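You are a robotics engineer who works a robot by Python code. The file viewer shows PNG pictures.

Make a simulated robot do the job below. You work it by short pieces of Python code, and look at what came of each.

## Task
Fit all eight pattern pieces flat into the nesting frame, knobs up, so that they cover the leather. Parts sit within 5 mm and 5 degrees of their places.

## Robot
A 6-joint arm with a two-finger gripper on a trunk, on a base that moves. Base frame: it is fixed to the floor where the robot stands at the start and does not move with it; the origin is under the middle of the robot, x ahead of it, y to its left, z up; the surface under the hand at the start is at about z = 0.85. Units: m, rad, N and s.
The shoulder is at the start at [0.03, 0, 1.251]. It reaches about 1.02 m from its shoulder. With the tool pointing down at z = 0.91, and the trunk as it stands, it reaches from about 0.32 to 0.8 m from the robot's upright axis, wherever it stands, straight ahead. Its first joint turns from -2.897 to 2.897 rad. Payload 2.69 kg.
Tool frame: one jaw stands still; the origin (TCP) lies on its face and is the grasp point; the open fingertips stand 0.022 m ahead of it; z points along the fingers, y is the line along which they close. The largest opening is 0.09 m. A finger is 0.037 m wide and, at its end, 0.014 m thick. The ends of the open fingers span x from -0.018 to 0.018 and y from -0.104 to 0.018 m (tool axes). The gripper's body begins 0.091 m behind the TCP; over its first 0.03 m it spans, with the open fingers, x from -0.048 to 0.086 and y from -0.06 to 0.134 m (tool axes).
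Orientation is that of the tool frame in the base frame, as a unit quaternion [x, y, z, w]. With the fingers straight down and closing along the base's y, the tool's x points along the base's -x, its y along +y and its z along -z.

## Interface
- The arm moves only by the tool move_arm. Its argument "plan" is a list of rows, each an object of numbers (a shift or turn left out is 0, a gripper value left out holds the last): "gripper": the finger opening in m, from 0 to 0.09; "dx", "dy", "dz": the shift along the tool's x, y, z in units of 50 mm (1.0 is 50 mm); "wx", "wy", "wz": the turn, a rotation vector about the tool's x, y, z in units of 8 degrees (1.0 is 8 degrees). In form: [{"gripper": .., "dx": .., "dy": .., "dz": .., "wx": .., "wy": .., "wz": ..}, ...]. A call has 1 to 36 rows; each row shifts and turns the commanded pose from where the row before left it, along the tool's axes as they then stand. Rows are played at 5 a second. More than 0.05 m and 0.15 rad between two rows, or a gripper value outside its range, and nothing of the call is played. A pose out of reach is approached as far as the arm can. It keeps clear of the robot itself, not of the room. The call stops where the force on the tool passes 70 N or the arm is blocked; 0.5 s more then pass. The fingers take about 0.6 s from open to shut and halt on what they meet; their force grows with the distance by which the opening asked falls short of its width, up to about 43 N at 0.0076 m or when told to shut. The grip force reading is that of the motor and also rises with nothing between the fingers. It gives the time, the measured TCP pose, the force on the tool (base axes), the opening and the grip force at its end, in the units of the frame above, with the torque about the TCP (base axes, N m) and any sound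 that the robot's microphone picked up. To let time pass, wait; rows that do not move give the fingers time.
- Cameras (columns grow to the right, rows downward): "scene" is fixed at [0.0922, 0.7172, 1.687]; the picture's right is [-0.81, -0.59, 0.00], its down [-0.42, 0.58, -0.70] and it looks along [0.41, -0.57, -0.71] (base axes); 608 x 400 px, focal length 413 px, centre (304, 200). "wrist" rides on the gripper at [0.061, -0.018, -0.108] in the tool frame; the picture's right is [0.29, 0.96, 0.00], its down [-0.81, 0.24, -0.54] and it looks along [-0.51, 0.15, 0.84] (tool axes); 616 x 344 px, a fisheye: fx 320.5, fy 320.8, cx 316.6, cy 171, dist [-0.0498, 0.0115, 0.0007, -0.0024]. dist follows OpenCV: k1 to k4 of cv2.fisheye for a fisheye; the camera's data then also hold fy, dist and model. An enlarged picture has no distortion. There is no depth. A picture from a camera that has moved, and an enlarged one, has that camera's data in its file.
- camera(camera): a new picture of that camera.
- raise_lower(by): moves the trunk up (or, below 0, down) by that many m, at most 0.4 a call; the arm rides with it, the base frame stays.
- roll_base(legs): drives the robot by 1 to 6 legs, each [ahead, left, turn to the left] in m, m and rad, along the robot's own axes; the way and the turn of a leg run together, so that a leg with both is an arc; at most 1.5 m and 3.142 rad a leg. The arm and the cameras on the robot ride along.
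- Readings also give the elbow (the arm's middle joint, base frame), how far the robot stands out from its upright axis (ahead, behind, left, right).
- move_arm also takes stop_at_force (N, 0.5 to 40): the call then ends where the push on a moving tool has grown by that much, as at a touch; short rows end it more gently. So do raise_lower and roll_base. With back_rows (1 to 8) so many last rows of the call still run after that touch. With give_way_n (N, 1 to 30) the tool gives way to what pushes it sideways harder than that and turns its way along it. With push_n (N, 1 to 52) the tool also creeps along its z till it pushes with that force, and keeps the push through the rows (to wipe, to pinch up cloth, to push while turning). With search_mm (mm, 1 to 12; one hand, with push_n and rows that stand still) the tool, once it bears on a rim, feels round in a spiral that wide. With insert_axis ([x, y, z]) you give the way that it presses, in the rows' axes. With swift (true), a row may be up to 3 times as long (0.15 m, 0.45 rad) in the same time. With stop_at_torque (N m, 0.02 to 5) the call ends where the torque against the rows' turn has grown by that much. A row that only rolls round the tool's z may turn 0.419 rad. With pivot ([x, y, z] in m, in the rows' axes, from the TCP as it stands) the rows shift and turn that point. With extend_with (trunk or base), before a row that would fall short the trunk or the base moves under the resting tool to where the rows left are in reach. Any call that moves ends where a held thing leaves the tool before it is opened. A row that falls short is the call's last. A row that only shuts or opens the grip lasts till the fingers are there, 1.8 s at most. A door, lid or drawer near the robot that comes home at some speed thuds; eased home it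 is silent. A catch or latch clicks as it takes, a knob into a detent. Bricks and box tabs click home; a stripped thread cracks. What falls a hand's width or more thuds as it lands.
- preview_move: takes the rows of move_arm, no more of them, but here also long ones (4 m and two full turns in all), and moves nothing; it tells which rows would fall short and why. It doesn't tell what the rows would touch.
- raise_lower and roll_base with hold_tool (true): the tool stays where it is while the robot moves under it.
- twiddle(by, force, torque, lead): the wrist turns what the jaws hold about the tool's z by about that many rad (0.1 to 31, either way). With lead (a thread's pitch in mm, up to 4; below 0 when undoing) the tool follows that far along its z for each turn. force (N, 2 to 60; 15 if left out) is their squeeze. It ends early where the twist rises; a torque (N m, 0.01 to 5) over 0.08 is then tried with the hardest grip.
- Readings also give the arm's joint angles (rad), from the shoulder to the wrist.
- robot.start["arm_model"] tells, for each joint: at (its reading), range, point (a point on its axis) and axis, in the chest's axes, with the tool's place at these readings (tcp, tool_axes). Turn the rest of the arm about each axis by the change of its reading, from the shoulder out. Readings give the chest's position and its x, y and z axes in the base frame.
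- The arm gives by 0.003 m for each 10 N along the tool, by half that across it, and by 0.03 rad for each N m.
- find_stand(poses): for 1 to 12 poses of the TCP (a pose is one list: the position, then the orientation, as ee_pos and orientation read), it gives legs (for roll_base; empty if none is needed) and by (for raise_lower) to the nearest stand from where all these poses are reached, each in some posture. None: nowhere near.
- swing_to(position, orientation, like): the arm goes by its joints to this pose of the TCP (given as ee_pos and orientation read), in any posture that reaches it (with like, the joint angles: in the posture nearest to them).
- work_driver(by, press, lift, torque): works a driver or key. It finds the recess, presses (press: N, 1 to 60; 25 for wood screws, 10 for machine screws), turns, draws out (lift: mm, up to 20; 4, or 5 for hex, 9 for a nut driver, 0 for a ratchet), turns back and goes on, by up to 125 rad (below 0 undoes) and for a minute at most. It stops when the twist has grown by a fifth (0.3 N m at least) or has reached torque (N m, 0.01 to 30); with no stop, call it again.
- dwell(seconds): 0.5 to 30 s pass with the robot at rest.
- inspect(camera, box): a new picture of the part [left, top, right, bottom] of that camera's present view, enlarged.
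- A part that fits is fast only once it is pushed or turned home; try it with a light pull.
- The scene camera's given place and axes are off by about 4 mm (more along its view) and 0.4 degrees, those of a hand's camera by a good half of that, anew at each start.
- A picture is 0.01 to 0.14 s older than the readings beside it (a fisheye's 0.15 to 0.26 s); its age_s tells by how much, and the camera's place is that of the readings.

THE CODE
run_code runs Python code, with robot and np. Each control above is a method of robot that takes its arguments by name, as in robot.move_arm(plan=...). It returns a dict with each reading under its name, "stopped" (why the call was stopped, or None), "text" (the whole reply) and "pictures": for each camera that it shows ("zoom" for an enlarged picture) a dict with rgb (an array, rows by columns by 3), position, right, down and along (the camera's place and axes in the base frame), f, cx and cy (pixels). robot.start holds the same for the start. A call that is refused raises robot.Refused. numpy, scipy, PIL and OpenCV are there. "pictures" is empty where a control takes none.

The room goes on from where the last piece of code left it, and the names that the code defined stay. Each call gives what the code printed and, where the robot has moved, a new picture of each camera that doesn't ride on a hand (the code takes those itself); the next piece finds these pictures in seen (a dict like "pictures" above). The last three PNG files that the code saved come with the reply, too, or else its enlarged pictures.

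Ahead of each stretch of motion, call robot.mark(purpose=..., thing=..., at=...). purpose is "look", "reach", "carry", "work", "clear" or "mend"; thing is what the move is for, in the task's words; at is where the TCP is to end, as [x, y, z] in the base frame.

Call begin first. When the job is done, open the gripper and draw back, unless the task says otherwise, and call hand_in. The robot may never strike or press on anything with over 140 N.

Request:
begin()

```text
The code runs in /workdir/runs/start0.
t: 0.0
ee_pos: [0.4936, -0.2361, 1.108]
orientation: [-0.001, 1.0, 0.001, -0.001]
ft_force: [0.0, -0.3, 0.5]
wrist_torque: [0.0, 0.02, -0.03]
finger_gap: 0.0896
gripper_force: 0.2
joint angles: [0.471, 0.494, 0.0, 1.88, 0.0, 0.766, -0.471]
elbow: [0.2361, -0.1039, 1.5878]
trunk travel left (down, up): [-0.32, 0.22]
robot x, y, heading: [-0.0026, -0.0025, -0.006]
stands out: [0.555, 0.27, 0.27, 0.343]
chest position: [0.004, -0.0009, 1.2497]
chest axes: [[1.0, 0.0, -0.0027], [0.0, 1.0, 0.0012], [0.0027, -0.0012, 1.0]]
at 0 s; pictures: scene
```

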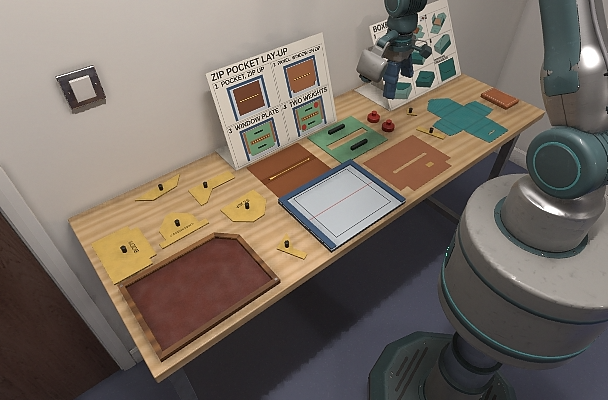

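```python
from PIL import Image
import json
print({k:v for k,v in robot.start.items() if k not in('pictures',)})
p=robot.start['pictures']['scene']
print({k:v for k,v in p.items() if k!='rgb'})
r=robot.inspect(camera='scene',box=[70,150,330,380])
z=r['pictures']['zoom'];print({k:v for k,v in z.items() if k!='rgb'},z['rgb'].shape)
Image.fromarray(z['rgb']).save('a.png')
r=robot.inspect(camera='scene',box=[340,60,540,200])
Image.fromarray(r['pictures']['zoom']['rgb']).save('b.png')
r=robot.camera(camera='wrist')
print(r['text'])
Image.fromarray(r['pictures']['wrist']['rgb']).save('c.png')
```

```text
{'stopped': None, 'text': 't: 0.0\nee_pos: [0.4936, -0.2361, 1.108]\norientation: [-0.001, 1.0, 0.001, -0.001]\nft_force: [0.0, -0.3, 0.5]\nwrist_torque: [0.0, 0.02, -0.03]\nfinger_gap: 0.0896\ngripper_force: 0.2\njoint angles: [0.471, 0.494, 0.0, 1.88, 0.0, 0.766, -0.471]\nelbow: [0.2361, -0.1039, 1.5878]\ntrunk travel left (down, up): [-0.32, 0.22]\nrobot x, y, heading: [-0.0026, -0.0025, -0.006]\nstands out: [0.555, 0.27, 0.27, 0.343]\nchest position: [0.004, -0.0009, 1.2497]\nchest axes: [[1.0, 0.0, -0.0027], [0.0, 1.0, 0.0012], [0.0027, -0.0012, 1.0]]', 't': 0.0, 'ee_pos': [0.4936, -0.2361, 1.108], 'orientation': [-0.001, 1.0, 0.001, -0.001], 'ft_force': [0.0, -0.3, 0.5], 'wrist_torque': [0.0, 0.02, -0.03], 'finger_gap': 0.0896, 'gripper_force': 0.2, 'joint angles': [0.471, 0.494, 0.0, 1.88, 0.0, 0.766, -0.471], 'elbow': [0.2361, -0.1039, 1.5878], 'trunk travel left (down, up)': [-0.32, 0.22], 'robot x, y, heading': [-0.0026, -0.0025, -0.006], 'stands out': [0.555, 0.27, 0.27, 0.343], 'chest position': [0.004, -0.0009, 1.2497], 'chest axes': [[1.0, 0.0, -0.0027], [0.0, 1.0, 0.0012], [0.0027, -0.0012, 1.0]], 'arm_model': {'at': [0.47106, 0.49463, 0.0, 1.87972, 0.0007, 0.76585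, -0.47159], 'range': [[-2.86234, 2.86234], [-1.46608, 2.05949], [0.0, 0.0], [0.03491, 2.56563], [-2.86234, 2.86234], [-2.00713, 2.00713], [-3.00197, 3.00197]], 'point': [[0.027, 0.0013, -0.1724], [0.0266, 0.0015, 0.0007], [0.0777, -0.0246, 0.108], [0.2282, -0.1012, 0.3397], [0.3278, -0.152, 0.2812], [0.4858, -0.2324, 0.0985], [0.4861, -0.2325, 0.0285]], 'axis': [[0.0027, -0.0012, -1.0], [0.4538, 0.8911, 0.0002], [0.0, 0.0, 0.0], [0.4538, 0.8911, 0.0002], [0.6206, -0.3159, -0.7177], [0.4543, 0.8909, 0.0007], [0.0043, -0.0015, -1.0]], 'slides': [False, False, False, False, False, False, False], 'tcp': [0.4869, -0.2327, -0.1395], 'tool_axes': [[-1.0, 0.0, -0.0043], [0.0, 1.0, -0.0015], [0.0043, -0.0015, -1.0]]}}
{'position': array([0.0922, 0.7172, 1.687 ]), 'right': array([-0.8083, -0.5887,  0.    ]), 'down': array([-0.4192,  0.5756, -0.7021]), 'along': array([ 0.4133, -0.5675, -0.7121]), 'f': 412.9, 'cx': 304.0, 'cy': 200.0, 'age_s': 0.042}
{'position': array([0.0922, 0.7172, 1.687 ]), 'right': array([-0.8083, -0.5887,  0.    ]), 'down': array([-0.4192,  0.5756, -0.7021]), 'along': array([ 0.4133, -0.5675, -0.7121]), 'f': 718.1, 'cx': 484.9, 'cy': 87.0, 'age_s': 0.042} (400, 608, 3)
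taken
at 0 s; pictures: a.png, b.png, c.png
```

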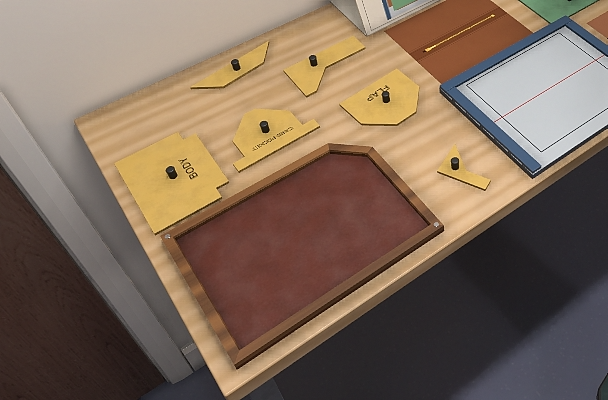

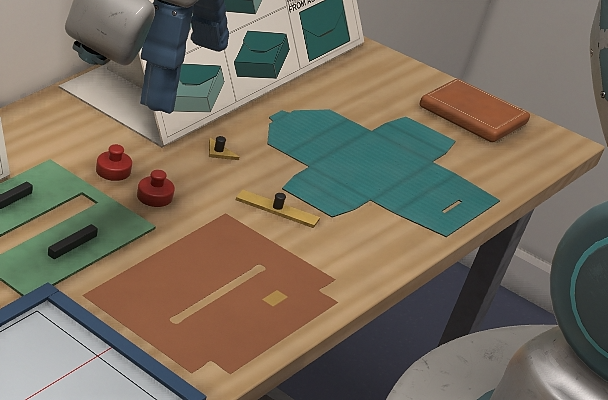

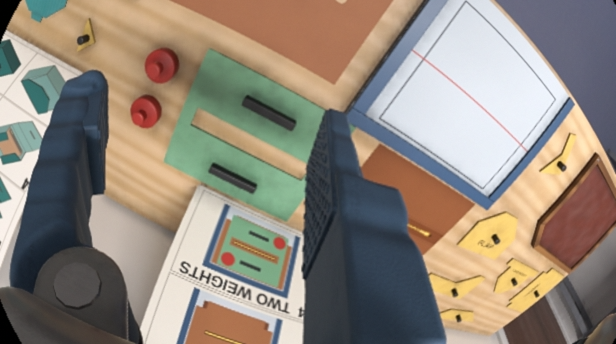

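```python
import cv2
def ray(p,u,v):
    d=p['along']+p['right']*(u-p['cx'])/p['f']+p['down']*(v-p['cy'])/p.get('fy',p['f'])
    return d
def onz(p,u,v,z):
    d=ray(p,u,v); t=(z-p['position'][2])/d[2]; return p['position']+t*d
def proj(p,P):
    P=np.asarray(P,float); d=P-p['position']
    R=np.array([p['right'],p['down'],p['along']])
    c=d@R.T
    if p.get('dist') is not None and 'fish' in str(p.get('model')):
        a=c[...,0]/c[...,2]; b=c[...,1]/c[...,2]; r=np.hypot(a,b)+1e-12; th=np.arctan2(np.hypot(c[...,0],c[...,1]),c[...,2])
        k=p['dist']; td=th*(1+k[0]*th**2+k[1]*th**4+k[2]*th**6+k[3]*th**8)
        rr=np.hypot(c[...,0],c[...,1])+1e-12
        return np.stack([p['cx']+p['f']*td*c[...,0]/rr, p['cy']+p.get('fy',p['f'])*td*c[...,1]/rr],-1)
    return np.stack([p['cx']+p['f']*c[...,0]/c[...,2],p['cy']+p.get('fy',p['f'])*c[...,1]/c[...,2]],-1)
def zoom(box,cam='scene'):
    return robot.inspect(camera=cam,box=[int(b) for b in box])['pictures']['zoom']
def ortho(p,x0,x1,y0,y1,z,res=0.0005,off=0.0):
    # image: up=+x, left=+y
    xs=np.arange(x1,x0,-res); ys=np.arange(y1,y0,-res)
    X,Y=np.meshgrid(xs,ys,indexing='ij')
    uv=proj(p,np.stack([X,Y,np.full_like(X,z)],-1)).astype(np.float32)-off
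    im=cv2.remap(p['rgb'],uv[...,0],uv[...,1],cv2.INTER_CUBIC)
    h,w=p['rgb'].shape[:2]
    ok=(uv[...,0]>1)&(uv[...,0]<w-2)&(uv[...,1]>1)&(uv[...,1]<h-2)
    return im,ok
S0=robot.start['pictures']['scene']
for n,(u,v) in dict(tl=(69,218),bl=(158,378),br=(545,111),f1=(120,286),f2=(160,360),f3=(280,281),sm=(412,110),st=(432,130)).items(): print(n,onz(S0,u,v,0.85))
tiles=[]
for u in range(70,320,70):
    for v in range(150,370,46):
        tiles.append(zoom([u,v,u+101,v+66]))
print({k:v for k,v in tiles[0].items() if k!='rgb'})
def mosaic(tiles,x0,x1,y0,y1,z,res=0.0005):
    acc=None
    for t in tiles:
        im,ok=ortho(t,x0,x1,y0,y1,z,res)
        if acc is None: acc=np.zeros(im.shape);w=np.zeros(ok.shape)
        acc+=im*ok[...,None];w+=ok
    return (acc/np.maximum(w,1)[...,None]).astype(np.uint8)
M=mosaic(tiles,0.28,0.9,0.1,0.8,0.855,0.0005)
Image.fromarray(M).save('a.png')
```

```text
tl [1.05582263 0.48352354 0.85      ]
bl [0.5197808  0.62548206 0.85      ]
br [ 0.13977285 -0.82791829  0.85      ]
f1 [0.7613329  0.53653434 0.85      ]
f2 [0.5452907  0.59886396 0.85      ]
f3 [0.46453802 0.30318379 0.85      ]
sm [ 0.53123956 -0.55080481  0.85      ]
st [ 0.42215166 -0.47898966  0.85      ]
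{'position': array([0.0922, 0.7172, 1.687 ]), 'right': array([-0.8083, -0.5887,  0.    ]), 'down': array([-0.4192,  0.5756, -0.7021]), 'along': array([ 0.4133, -0.5675, -0.7121]), 'f': 2485.5, 'cx': 1408.6, 'cy': 302.3, 'age_s': 0.042}
at 0 s; pictures: a.png
```

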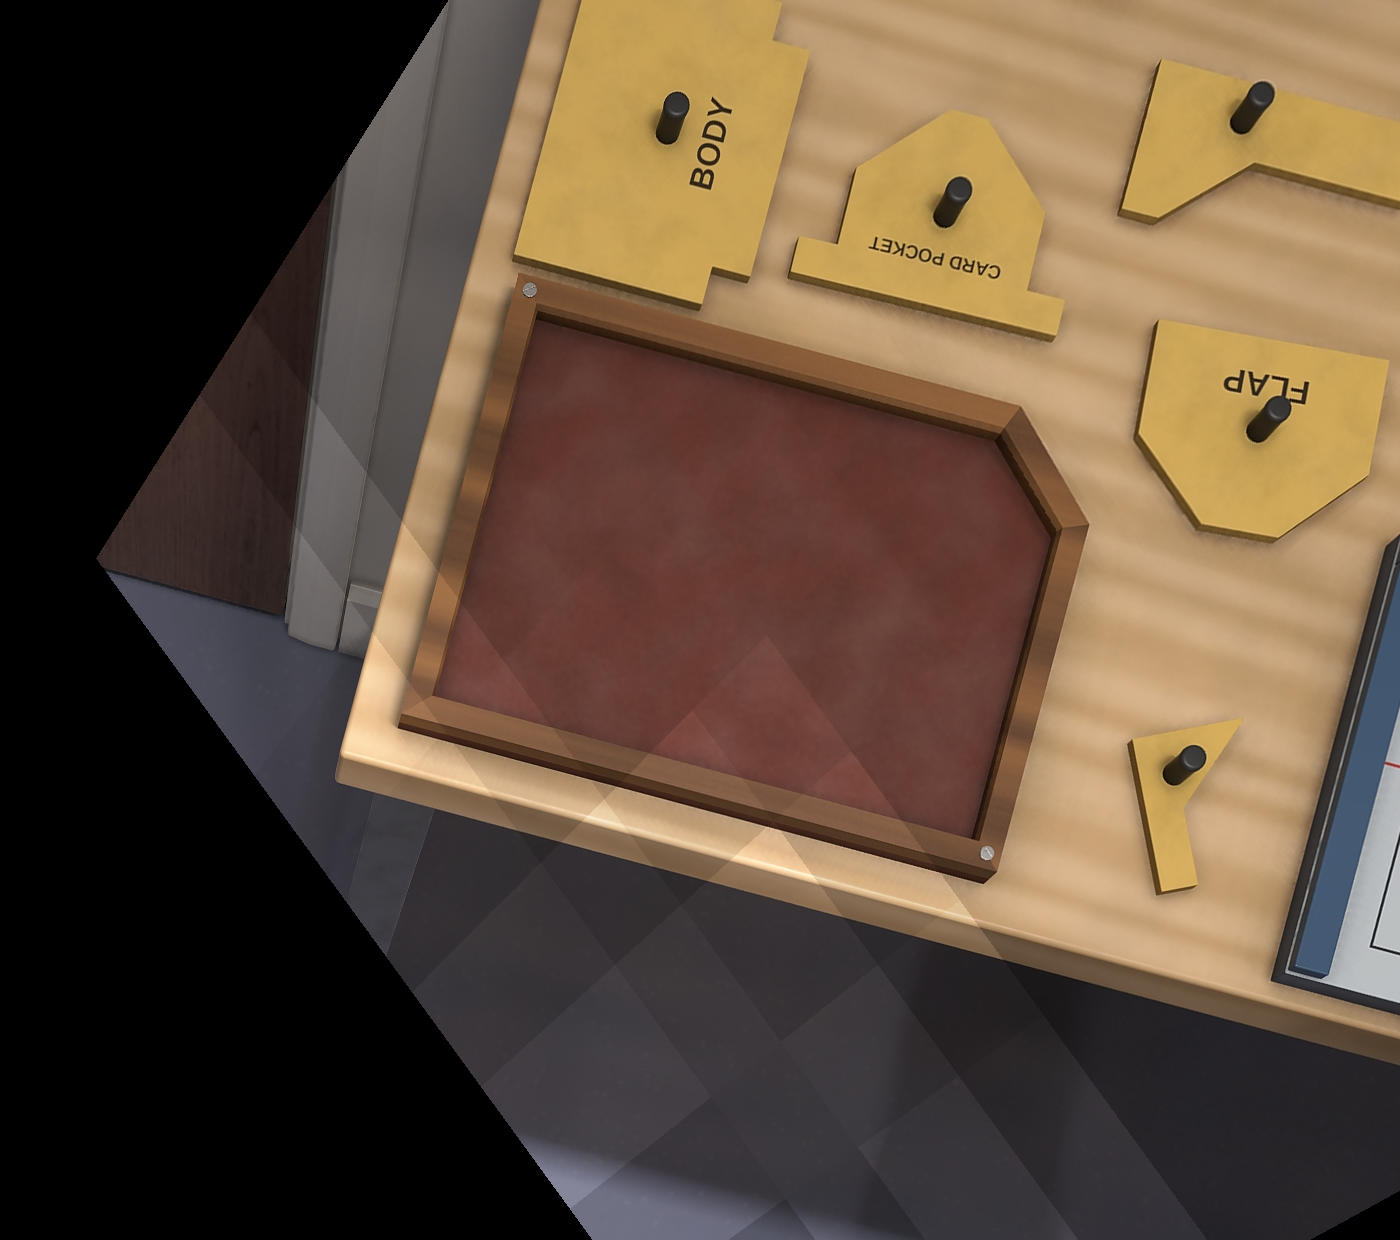

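```python
M=mosaic(tiles,0.42,1.06,0.0,0.65,0.855,0.0005)
Image.fromarray(M).save('a.png')
t2=[zoom([u,v,u+101,v+66]) for u,v in [(370,88)]]
M2=mosaic(t2,0.3,0.62,-0.65,-0.35,0.855,0.00025)
Image.fromarray(M2).save('b.png')
Image.fromarray(t2[0]['rgb']).save('c.png')
```

```text
at 0 s; pictures: a.png, b.png, c.png
```

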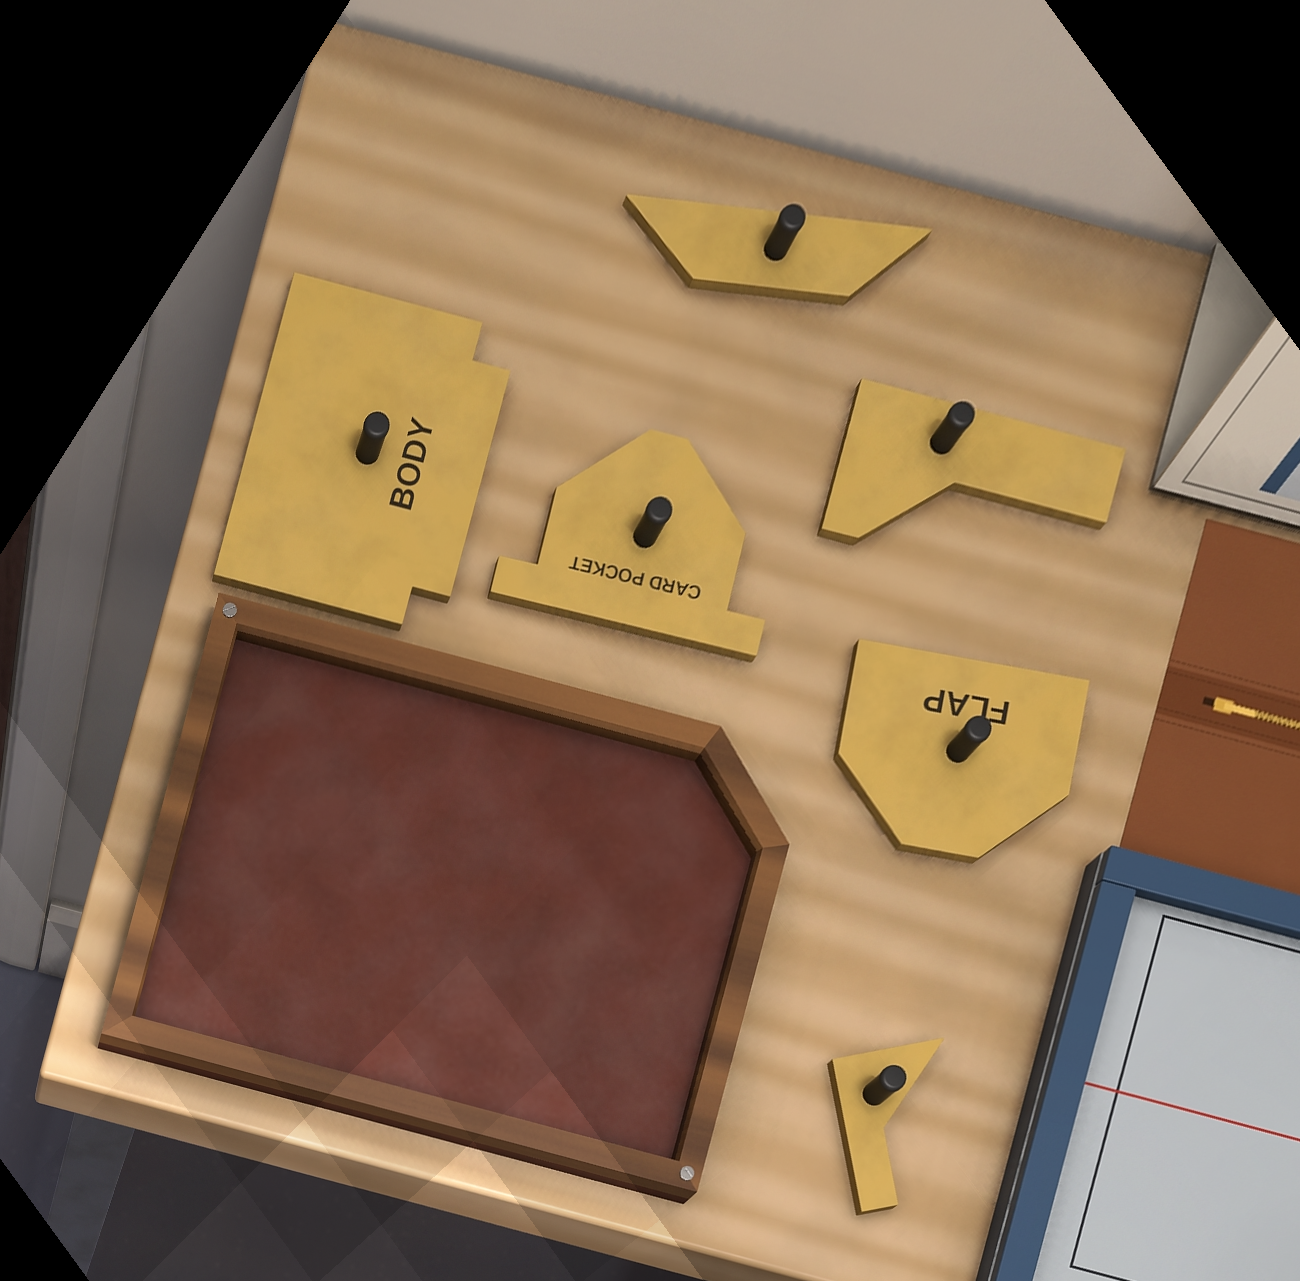

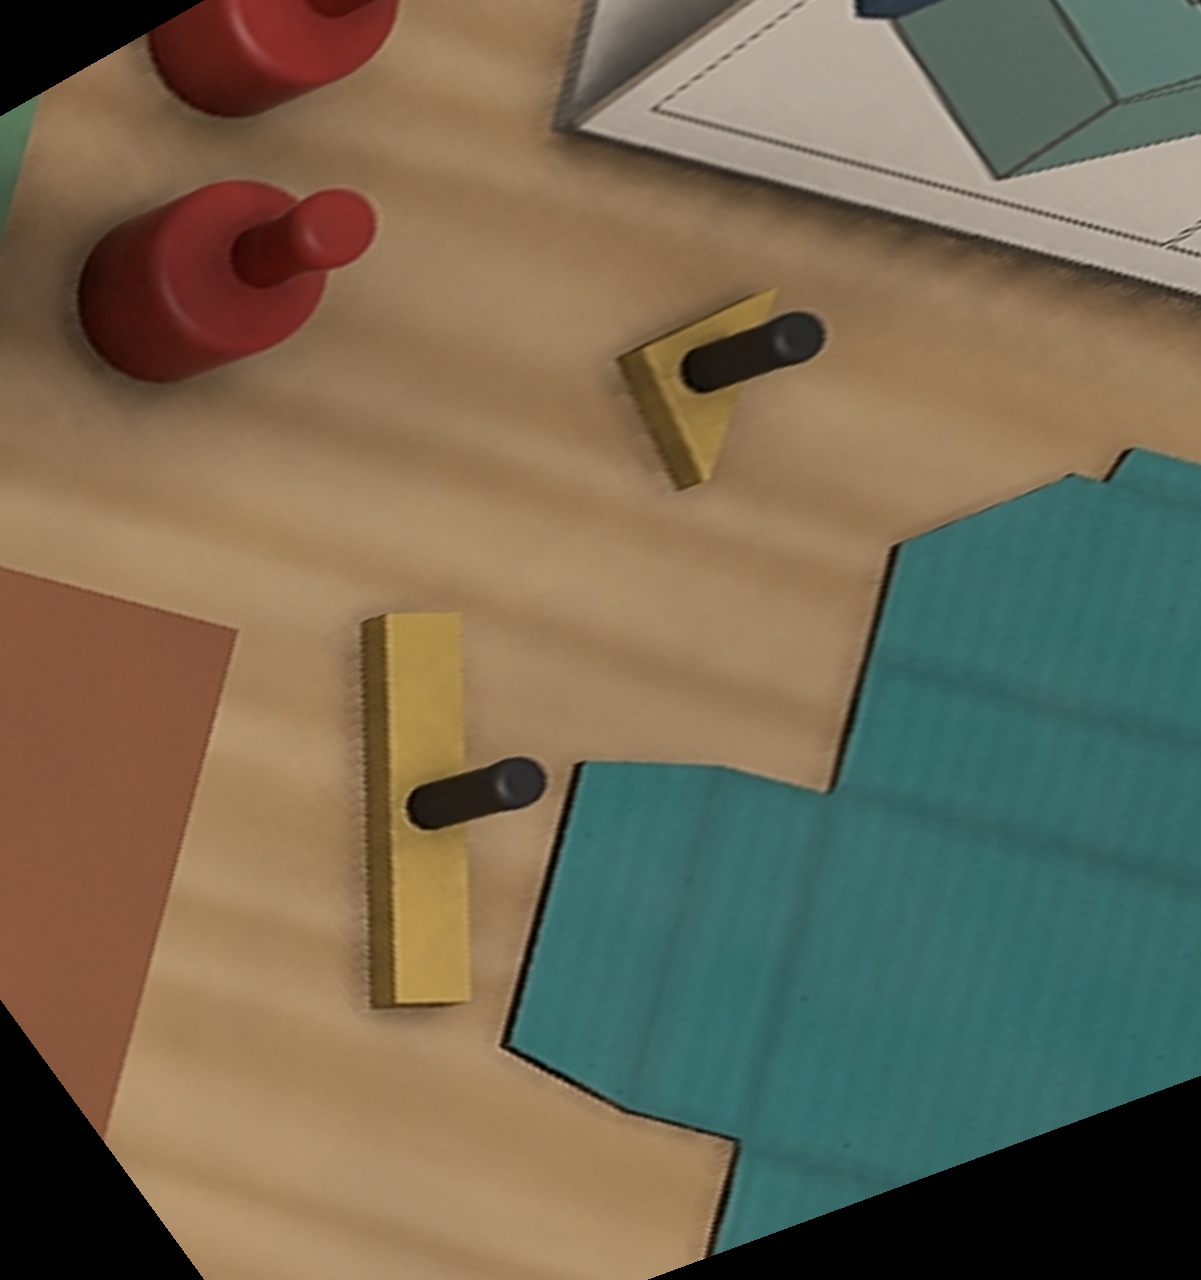

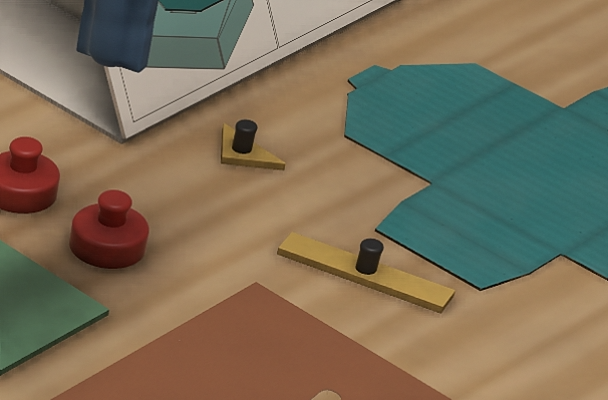

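```python
def inpoly(pts,poly):
    poly=np.asarray(poly,np.float32)
    return np.array([cv2.pointPolygonTest(poly,(float(x),float(y)),False)>0 for x,y in pts])
# as seen from above, X right, Y up
SH=dict(
 body=[(0,0),(5,0),(5,1),(6,1),(6,7),(5,7),(5,8),(0,8)],
 card=[(0,0),(7,0),(7,1),(6,1),(6,3),(4,5),(3,5),(1,3),(1,1),(0,1)],
 flap=[(2,0),(4,0),(6,2),(6,5),(0,5),(0,2)],
 trap=[(2,0),(6,0),(8,2),(0,2)],
 bigL=[(0,0),(1,0),(3,2),(7,2),(7,4),(0,4)],
 smallL=[(0,0),(1,0),(1,2),(3,4),(0,4)],
 tri=[(0,0),(2,2),(0,2)],
 strip=[(0,0),(1,0),(1,5),(0,5)])
FR=[(0,0),(14,0),(14,8),(12,10),(0,10)]
sub=[(.5,.2),(.8,.5),(.5,.8),(.2,.5)]
allp=[(i+a,j+b) for j in range(10) for i in range(14) for a,b in sub]
allp=np.array(allp)
fm=inpoly(allp,FR)
def bits(m): return sum(1<<int(i) for i in np.nonzero(m)[0])
FB=bits(fm)
def rot2(a): return np.array([[np.cos(a),-np.sin(a)],[np.sin(a),np.cos(a)]])
PL={}
for n,s in SH.items():
    L=[];seenb=set()
    for k in range(4):
        q=np.round(np.array(s)@rot2(k*np.pi/2).T); mn=q.min(0); q0=q-mn; w,h=q0.max(0).astype(int)
        for i in range(15-w):
            for j in range(11-h):
                b=bits(inpoly(allp,q0+[i,j]))
                if b&~FB==0 and b not in seenb: seenb.add(b);L.append((b,k,np.array([i,j])-mn))
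    PL[n]=L
from collections import defaultdict
by=defaultdict(list)
for n,L in PL.items():
    for b,k,t in L: by[(b&-b)].append((n,b,k,t))
sols=[]
def rec(rem,used,cur):
    if rem==0: sols.append(list(cur));return
    low=rem&-rem
    for n,b,k,t in by[low]:
        if n not in used and b&~rem==0:
            cur.append((n,k,t));rec(rem&~b,used|{n},cur);cur.pop()
rec(FB,frozenset(),[])
print(len(sols))
im=np.full((330*((len(sols)+2)//3),450*3,3),255,np.uint8)
for si,s in enumerate(sols):
    print(si,[(n,k,tuple(t)) for n,k,t in s])
    for n,k,t in s:
        q=np.array(SH[n])@rot2(k*np.pi/2).T+t
        px=np.c_[15+q[:,0]*30+450*(si%3),315-q[:,1]*30+330*(si//3)].round().astype(np.int32)
        cv2.polylines(im,[px],True,(0,0,0),2); c=px.mean(0).astype(int)
        cv2.putText(im,n+str(k),(c[0]-20,c[1]),0,0.45,(200,0,0),1)
Image.fromarray(im).save('a.png')
```

```text
1
0 [('strip', 0, (np.float64(0.0), np.float64(0.0))), ('bigL', 0, (np.float64(1.0), np.float64(0.0))), ('trap', 2, (np.float64(10.0), np.float64(2.0))), ('card', 2, (np.float64(14.0), np.float64(5.0))), ('smallL', 2, (np.float64(14.0), np.float64(4.0))), ('body', 3, (np.float64(0.0), np.float64(10.0))), ('flap', 2, (np.float64(14.0), np.float64(10.0))), ('tri', 0, (np.float64(8.0), np.float64(8.0)))]
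at 0 s; pictures: a.png
```

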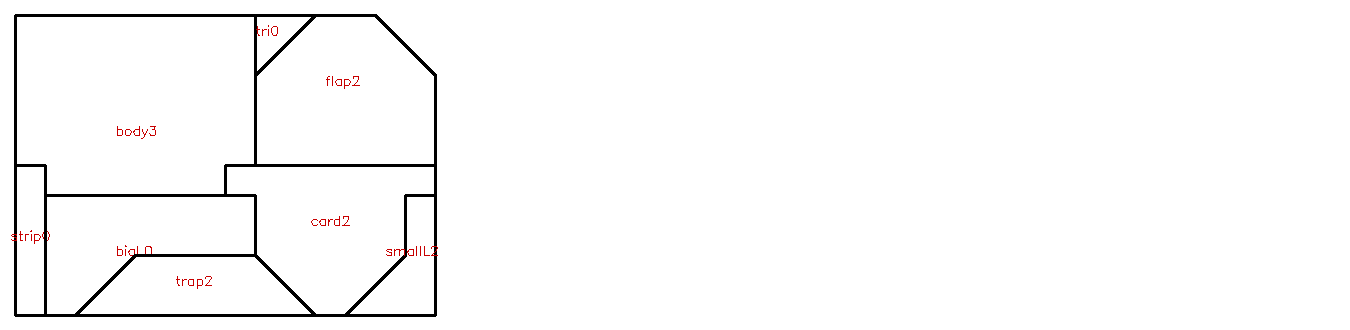

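```python
SOL={n:(k,np.array(t,float)) for n,k,t in sols[0]}
g=zoom([330,20,460,106]); Image.fromarray(g['rgb']).resize((1216,800),Image.BICUBIC).save('a.png')
im=cv2.resize(S0['rgb'],None,fx=2,fy=2,interpolation=cv2.INTER_CUBIC)
a=np.linspace(0,2*np.pi,100)
for R,z,c in [(0.19,0.85,(255,0,0)),(0.19,0.95,(0,255,0)),(0.19,0.75,(0,0,255)),(0.27,0.1,(255,255,0))]:
    uv=proj(S0,np.c_[R*np.cos(a),R*np.sin(a),np.full(100,z)])*2
    cv2.polylines(im,[uv.astype(np.int32)],True,c,1)
Image.fromarray(im).save('b.png')
W0=robot.camera(camera='wrist')['pictures']['wrist']
print({k:v for k,v in W0.items() if k!='rgb'})
wz0=zoom([20,0,160,78],'wrist'); print({k:v for k,v in wz0.items() if k!='rgb'})
k1=zoom([255,215,335,268])
Image.fromarray(np.vstack([cv2.resize(wz0['rgb'],(1216,680)),cv2.resize(k1['rgb'],(1216,800))])).save('c.png')
```

```text
{'position': array([ 0.4322, -0.2539,  1.2164]), 'right': array([-2.887e-01,  9.574e-01,  9.000e-04]), 'down': array([0.8089, 0.2435, 0.5352]), 'along': array([ 0.5123,  0.1551, -0.8447]), 'f': 320.5, 'cx': 316.6, 'cy': 171.0, 'fy': 320.8, 'dist': array([-0.0498,  0.0115,  0.0007, -0.0024]), 'model': 'fisheye', 'age_s': 0.222}
{'position': array([ 0.4322, -0.2539,  1.2164]), 'right': array([-2.887e-01,  9.574e-01,  9.000e-04]), 'down': array([0.8089, 0.2435, 0.5352]), 'along': array([ 0.5123,  0.1551, -0.8447]), 'f': 339.8, 'cx': 728.6, 'cy': 728.6, 'age_s': 0.222}
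at 0 s; pictures: a.png, b.png, c.png
```

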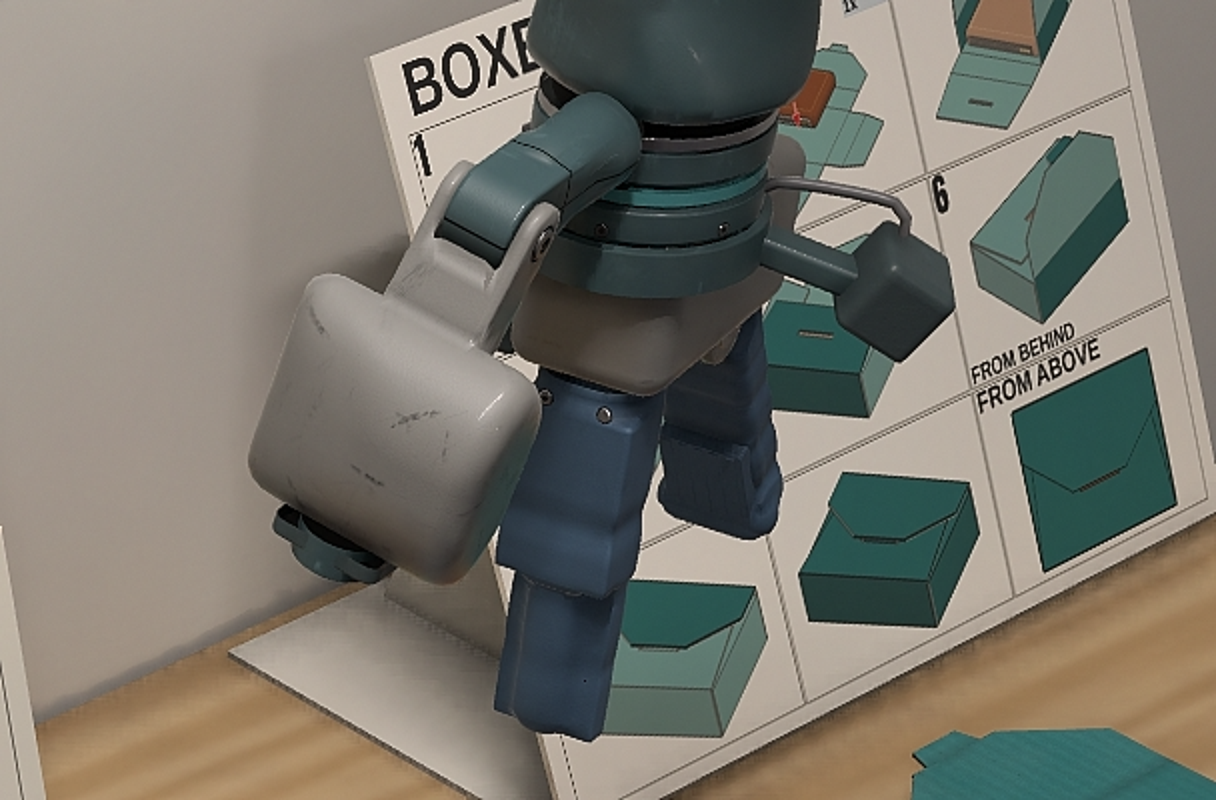

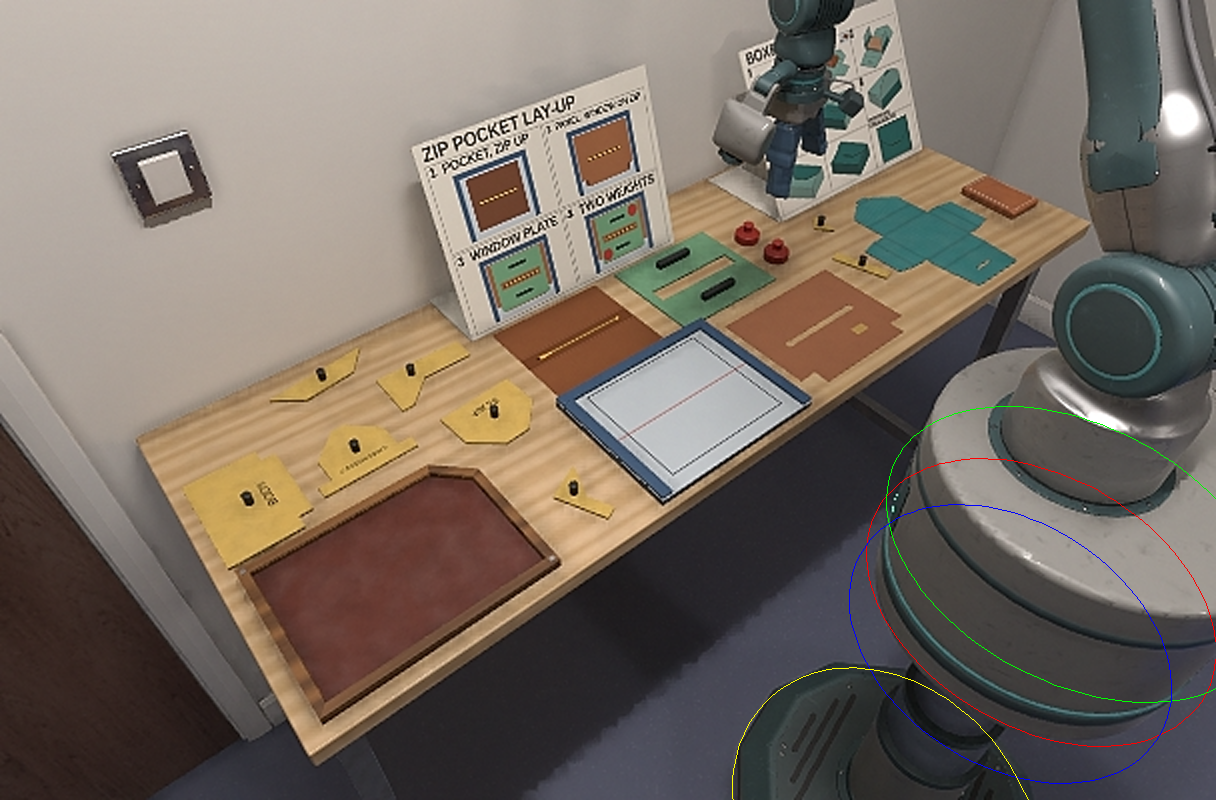

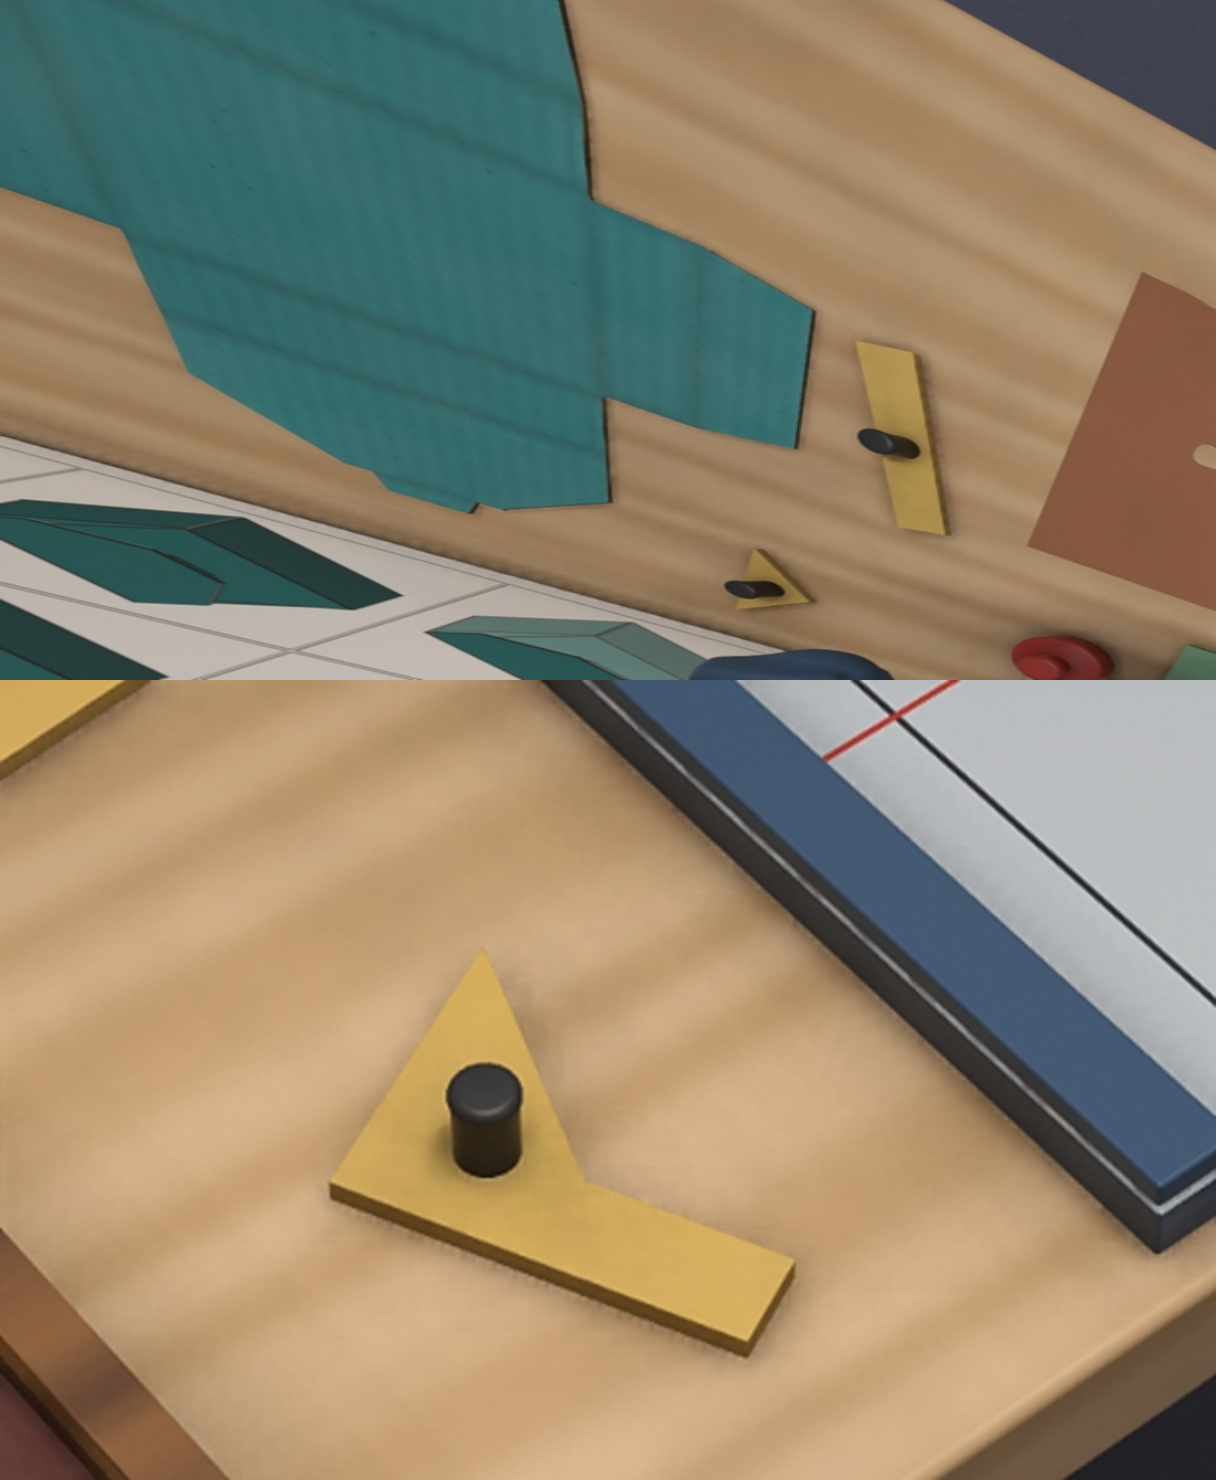

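```python
from scipy.spatial.transform import Rotation as Ro
from scipy.optimize import least_squares
from scipy.ndimage import map_coordinates, gaussian_filter1d
print(wz0['rgb'].shape)
def inset(poly,g):
    P=np.array(poly,float); d=np.roll(P,-1,0)-P; d/=np.linalg.norm(d,axis=1)[:,None]
    n=np.c_[-d[:,1],d[:,0]]; n0=np.roll(n,1,0)
    return P+g*(n+n0)/(1+(n*n0).sum(1))[:,None]
def centroid(poly):
    P=np.array(poly,float);Q=np.roll(P,-1,0);c=P[:,0]*Q[:,1]-Q[:,0]*P[:,1]
    return ((P+Q)*c[:,None]).sum(0)/(3*c.sum())
CEN={n:centroid(s) for n,s in SH.items()}
def o1(u,v): return np.array([1.06-v*.0005,0.65-u*.0005])
def o2(u,v): return np.array([0.62-v*.00025,-0.35-u*.00025])
picks=dict(body=[o1(*q) for q in [(214,576),(402,625),(412,587),(449,597),(509,370),(472,360),(482,322),(295,273)]],
 card=[o1(*q) for q in [(490,593),(754,656),(764,620),(728,610),(745,533),(688,438),(652,430),(557,487),(538,564),(499,557)]],
 flap=[o1(*q) for q in [(898,845),(975,857),(1069,794),(1089,681),(858,640),(838,753)]],
 trap=[o1(*q) for q in [(692,279),(848,297),(931,230),(626,195)]],
 bigL=[o1(*q) for q in [(821,529),(858,539),(956,483),(1104,523),(1123,448),(862,380)]],
 smallL=[o1(*q) for q in [(862,1211),(898,1204),(885,1126),(942,1038),(833,1061)]],
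 tri=[o2(*q) for q in [(706,480),(777,288),(640,348)]],
 strip=[o2(*q) for q in [(395,1002),(470,1000),(461,613),(385,614)]])
def rigid(A,B):
    A=np.array(A);B=np.array(B);a=A-A.mean(0);b=B-B.mean(0)
    th=np.arctan2((a[:,0]*b[:,1]-a[:,1]*b[:,0]).sum(),(a*b).sum())
    t=B.mean(0)-rot2(th)@A.mean(0); return np.array([t[0],t[1],th])
G=dict(u=0.0197,g=0.0005,t=0.005,zt=0.85,kr=0.006,kh=0.02,fc=0.001,fh=0.01,fw=0.014,lz=0.001)
def local(n,G): return inset((np.array(SH[n])-CEN[n])*G['u'],G['g'])
POSE={n:rigid(local(n,G),picks[n]) for n in SH}
FPOSE=rigid((np.array(FR)-[7,5])*G['u'],[o1(*q) for q in [(134,1016),(680,1158),(759,849),(701,754),(237,631)]])
def place(loc,pose,z): 
    q=loc@rot2(pose[2]).T+pose[:2]; return np.c_[q,np.full(len(q),z)]
def isyellow(c):
    c=np.asarray(c,float); return (c[...,2]<0.58*c[...,0])&(c[...,1]>0.72*c[...,0])&(c[...,1]<0.97*c[...,0])&(c[...,0]>60)
def meas_edge(p,A,B,W=3.0,seg=10,margin=3,check=None,ming=3.0,pp=None):
    # A,B 3D; returns list of (s, uv, strength); inside is on the left seen from above
    pp=pp or p
    out=[];a,b=proj(pp,np.array([A,B]));L=np.linalg.norm(b-a)
    if min((A-pp['position'])@pp['along'],(B-pp['position'])@pp['along'])<0.01: return out
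    if L<2*margin+4: return out
    d=(b-a)/L; nrm=np.array([-d[1],d[0]])  # image y is down: this points outward
    ns=max(1,int((L-2*margin)/seg)); ed=np.linspace(margin,L-margin,ns+1)
    if 'f32' not in p: p['f32']=p['rgb'].astype(np.float32)
    h,w=p['rgb'].shape[:2]; o=np.arange(-W-4,W+4.01,0.25)
    for i in range(ns):
        ss=np.linspace(ed[i],ed[i+1],10)
        q=a+ss[:,None,None]*d+o[None,:,None]*nrm-0.5
        if q[...,0].min()<1 or q[...,1].min()<1 or q[...,0].max()>w-2 or q[...,1].max()>h-2: continue
        pr=cv2.remap(p['f32'],q[...,0].astype(np.float32),q[...,1].astype(np.float32),cv2.INTER_LINEAR).mean(0)
        gr=np.linalg.norm(gaussian_filter1d(pr,2.5,axis=0,order=1),axis=1)*4
        idx=[j for j in range(16,len(o)-16) if gr[j]>=gr[j-1] and gr[j]>gr[j+1] and gr[j]>ming]
        if check is not None: idx=[j for j in idx if check(pr[j-12],pr[j+12])]
        if not idx: continue
        j=max(idx,key=lambda j:gr[j]*np.exp(-0.5*(o[j]/W)**2))
        dj=0.5*(gr[j-1]-gr[j+1])/(gr[j-1]-2*gr[j]+gr[j+1])
        out.append(a+ss.mean()*d+(o[j]+0.25*dj)*nrm)
    return out
def topcheck(ci,co): return isyellow(ci) and ((not isyellow(co) and ci[0]>0.8*co[0]) or co.sum()<0.88*ci.sum())
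def botcheck(ci,co): return ci.sum()<0.85*co.sum()
def linedist(pp,A,B,uv):
    R=np.array([pp['right'],pp['down'],pp['along']]); a=R@(A-pp['position']);b=R@(B-pp['position'])
    l=np.cross(a,b); l/=np.hypot(l[0],l[1])
    return (uv[:,0]-pp['cx'])*l[0]+(uv[:,1]-pp['cy'])*l[1]+pp['f']*l[2]
def facing(pp,A,B):
    d=B-A; n=np.array([d[1],-d[0],0]);n/=np.linalg.norm(n); v=pp['position']-(A+B)/2
    return n@v/v[2]
def boxfor(P,cam=S0,m=5,minw=101):
    uv=proj(cam,P);lo=uv.min(0)-m;hi=uv.max(0)+m;c=(lo+hi)/2
    w=max(hi[0]-lo[0],(hi[1]-lo[1])*1.52,minw);h=w/1.52
    return [c[0]-w/2,c[1]-h/2,c[0]+w/2,c[1]+h/2]
SZ={n:zoom(boxfor(place(local(n,G),POSE[n],0.855))) for n in SH}
def frameloc(G): 
    L=(np.array(FR)-[7,5])*G['u']; return inset(L,-G['fc']),inset(L,-G['fc']-G['fw'])
FZ=[zoom(boxfor(place(np.array([q])*G['u'],FPOSE,0.86))) for q in [(-6,-4),(0,-5),(6,-4),(6,3),(0,5),(-6,4)]]
def collect(W):
    obs=[]
    for n in SH:
        p=SZ[n];T=place(local(n,G),POSE[n],G['zt']+G['t']);Bt=place(local(n,G),POSE[n],G['zt'])
        for i in range(len(T)):
            j=(i+1)%len(T); fa=facing(p,T[i],T[j])
            if not 0<fa<0.15:
                m=meas_edge(p,T[i],T[j],W,check=topcheck)
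                if m: obs.append((p,n,'top',i,np.array(m)))
            if fa>0.35:
                m=meas_edge(p,Bt[i],Bt[j],W,check=botcheck)
                if m: obs.append((p,n,'bot',i,np.array(m)))
    return obs
names=list(SH)
def res(x,obs,split=False):
    g=dict(G,u=x[0],g=x[1],t=x[2]);r=[]
    for p,n,k,i,uv in obs:
        T=place(local(n,g),x[3+3*names.index(n):][:3],g['zt']+(g['t'] if k=='top' else 0))
        r.append(linedist(p,T[i],T[(i+1)%len(T)],uv))
    return r if split else np.concatenate(r)
for W in (4,2.5):
    obs=collect(W)
    x0=np.r_[G['u'],G['g'],G['t'],np.concatenate([POSE[n] for n in names])]
    s=least_squares(res,x0,args=(obs,),loss='cauchy',f_scale=0.4,x_scale=1e-3)
    G.update(u=s.x[0],g=s.x[1],t=s.x[2])
    for i,n in enumerate(names): POSE[n]=s.x[3+3*i:6+3*i]
    print(s.x[:3],len(s.fun),np.median(abs(s.fun)))
for n in names: print(n,POSE[n][:2].round(4),np.degrees(POSE[n][2]).round(2),[(o[2][0]+str(o[3]),round(float(np.median(r)),1)) for o,r in zip(obs,res(s.x,obs,True)) if o[1]==n])
Image.fromarray(np.vstack([np.hstack([FZ[i]['rgb'][:396,:600] for i in r]) for r in [(5,4),(0,1),(3,2)]])).save('a.png')
```

```text
(616, 616, 3)
[0.0196913  0.00058039 0.00464056] 615 0.07229074487793241
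[0.01969023 0.00057819 0.00463954] 593 0.07174940026391141
body [0.834  0.4687] -104.92 [('t0', 0.0), ('b0', -0.1), ('t1', 0.2), ('t2', 0.1), ('b2', -0.1), ('t3', 0.1), ('t4', -0.3), ('t5', -0.0), ('t6', 0.6), ('t7', 0.0)]
card [0.7862 0.3292] -103.62 [('t0', 0.0), ('b0', -0.0), ('t1', 0.2), ('t2', -0.1), ('t3', -0.0), ('t4', -0.1), ('t5', 0.2), ('t6', 0.0), ('t7', -0.2), ('t8', -0.2), ('t9', 0.0)]
flap [0.6879 0.1706] -100.16 [('t0', -0.2), ('b0', -0.0), ('t2', 0.1), ('t3', -0.2), ('t4', 0.1), ('b4', 0.0), ('t5', -0.2), ('b5', 0.0)]
trap [0.9374 0.2623] -96.52 [('t0', -0.2), ('b0', 0.1), ('t1', 0.1), ('b1', 0.1), ('t2', 0.1), ('t3', -0.0), ('b3', 0.2)]
bigL [0.8297 0.1705] -104.97 [('t0', -0.1), ('b0', -0.1), ('t1', 0.1), ('b1', -0.1), ('t2', -0.1), ('b2', 0.0), ('t3', 0.2), ('t4', -0.1), ('t5', 0.1)]
smallL [0.5041 0.2116] -79.13 [('t0', 0.1), ('t1', 0.1), ('t2', -0.0), ('t3', -0.0), ('t4', 0.0), ('b4', -0.0)]
tri [ 0.5262 -0.5275] -65.26 [('t0', 0.0), ('t2', -0.1), ('b2', 0.1)]
strip [ 0.4178 -0.457 ] -88.48 [('t0', -0.0), ('t1', 0.1), ('t3', 0.0), ('b3', -0.0)]
at 0 s; pictures: a.png
```

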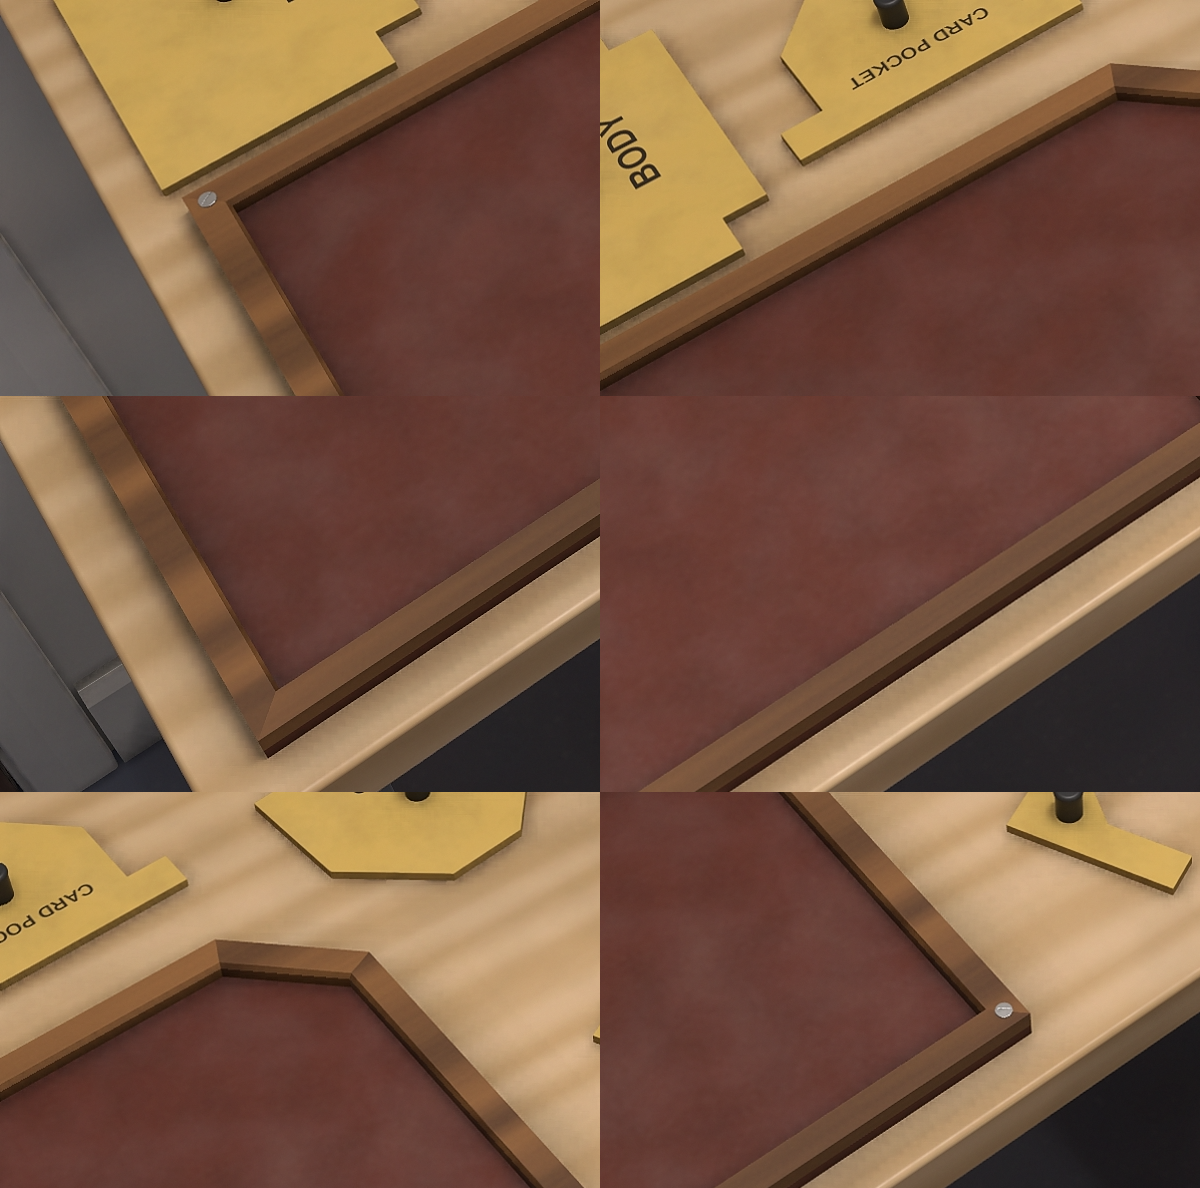

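```python
def crop(p,P,r=45,s=6):
    u,v=proj(p,np.array(P)).round().astype(int)
    c=cv2.getRectSubPix(p['rgb'],(2*r,2*r),(u-.5,v-.5))
    c=(255*(c/255.)**0.7).astype(np.uint8)
    return cv2.resize(c,None,fx=s,fy=s,interpolation=cv2.INTER_CUBIC)
I=place(frameloc(G)[0],FPOSE,0.855)
Image.fromarray(np.vstack([np.hstack([crop(FZ[5],I[4]),crop(FZ[3],I[3])]),np.hstack([crop(FZ[0],I[0]+[-.012,.006,0]),crop(FZ[2],I[1]+[-.01,-.005,0])])])).save('a.png')
```

```text
at 0 s; pictures: a.png
```

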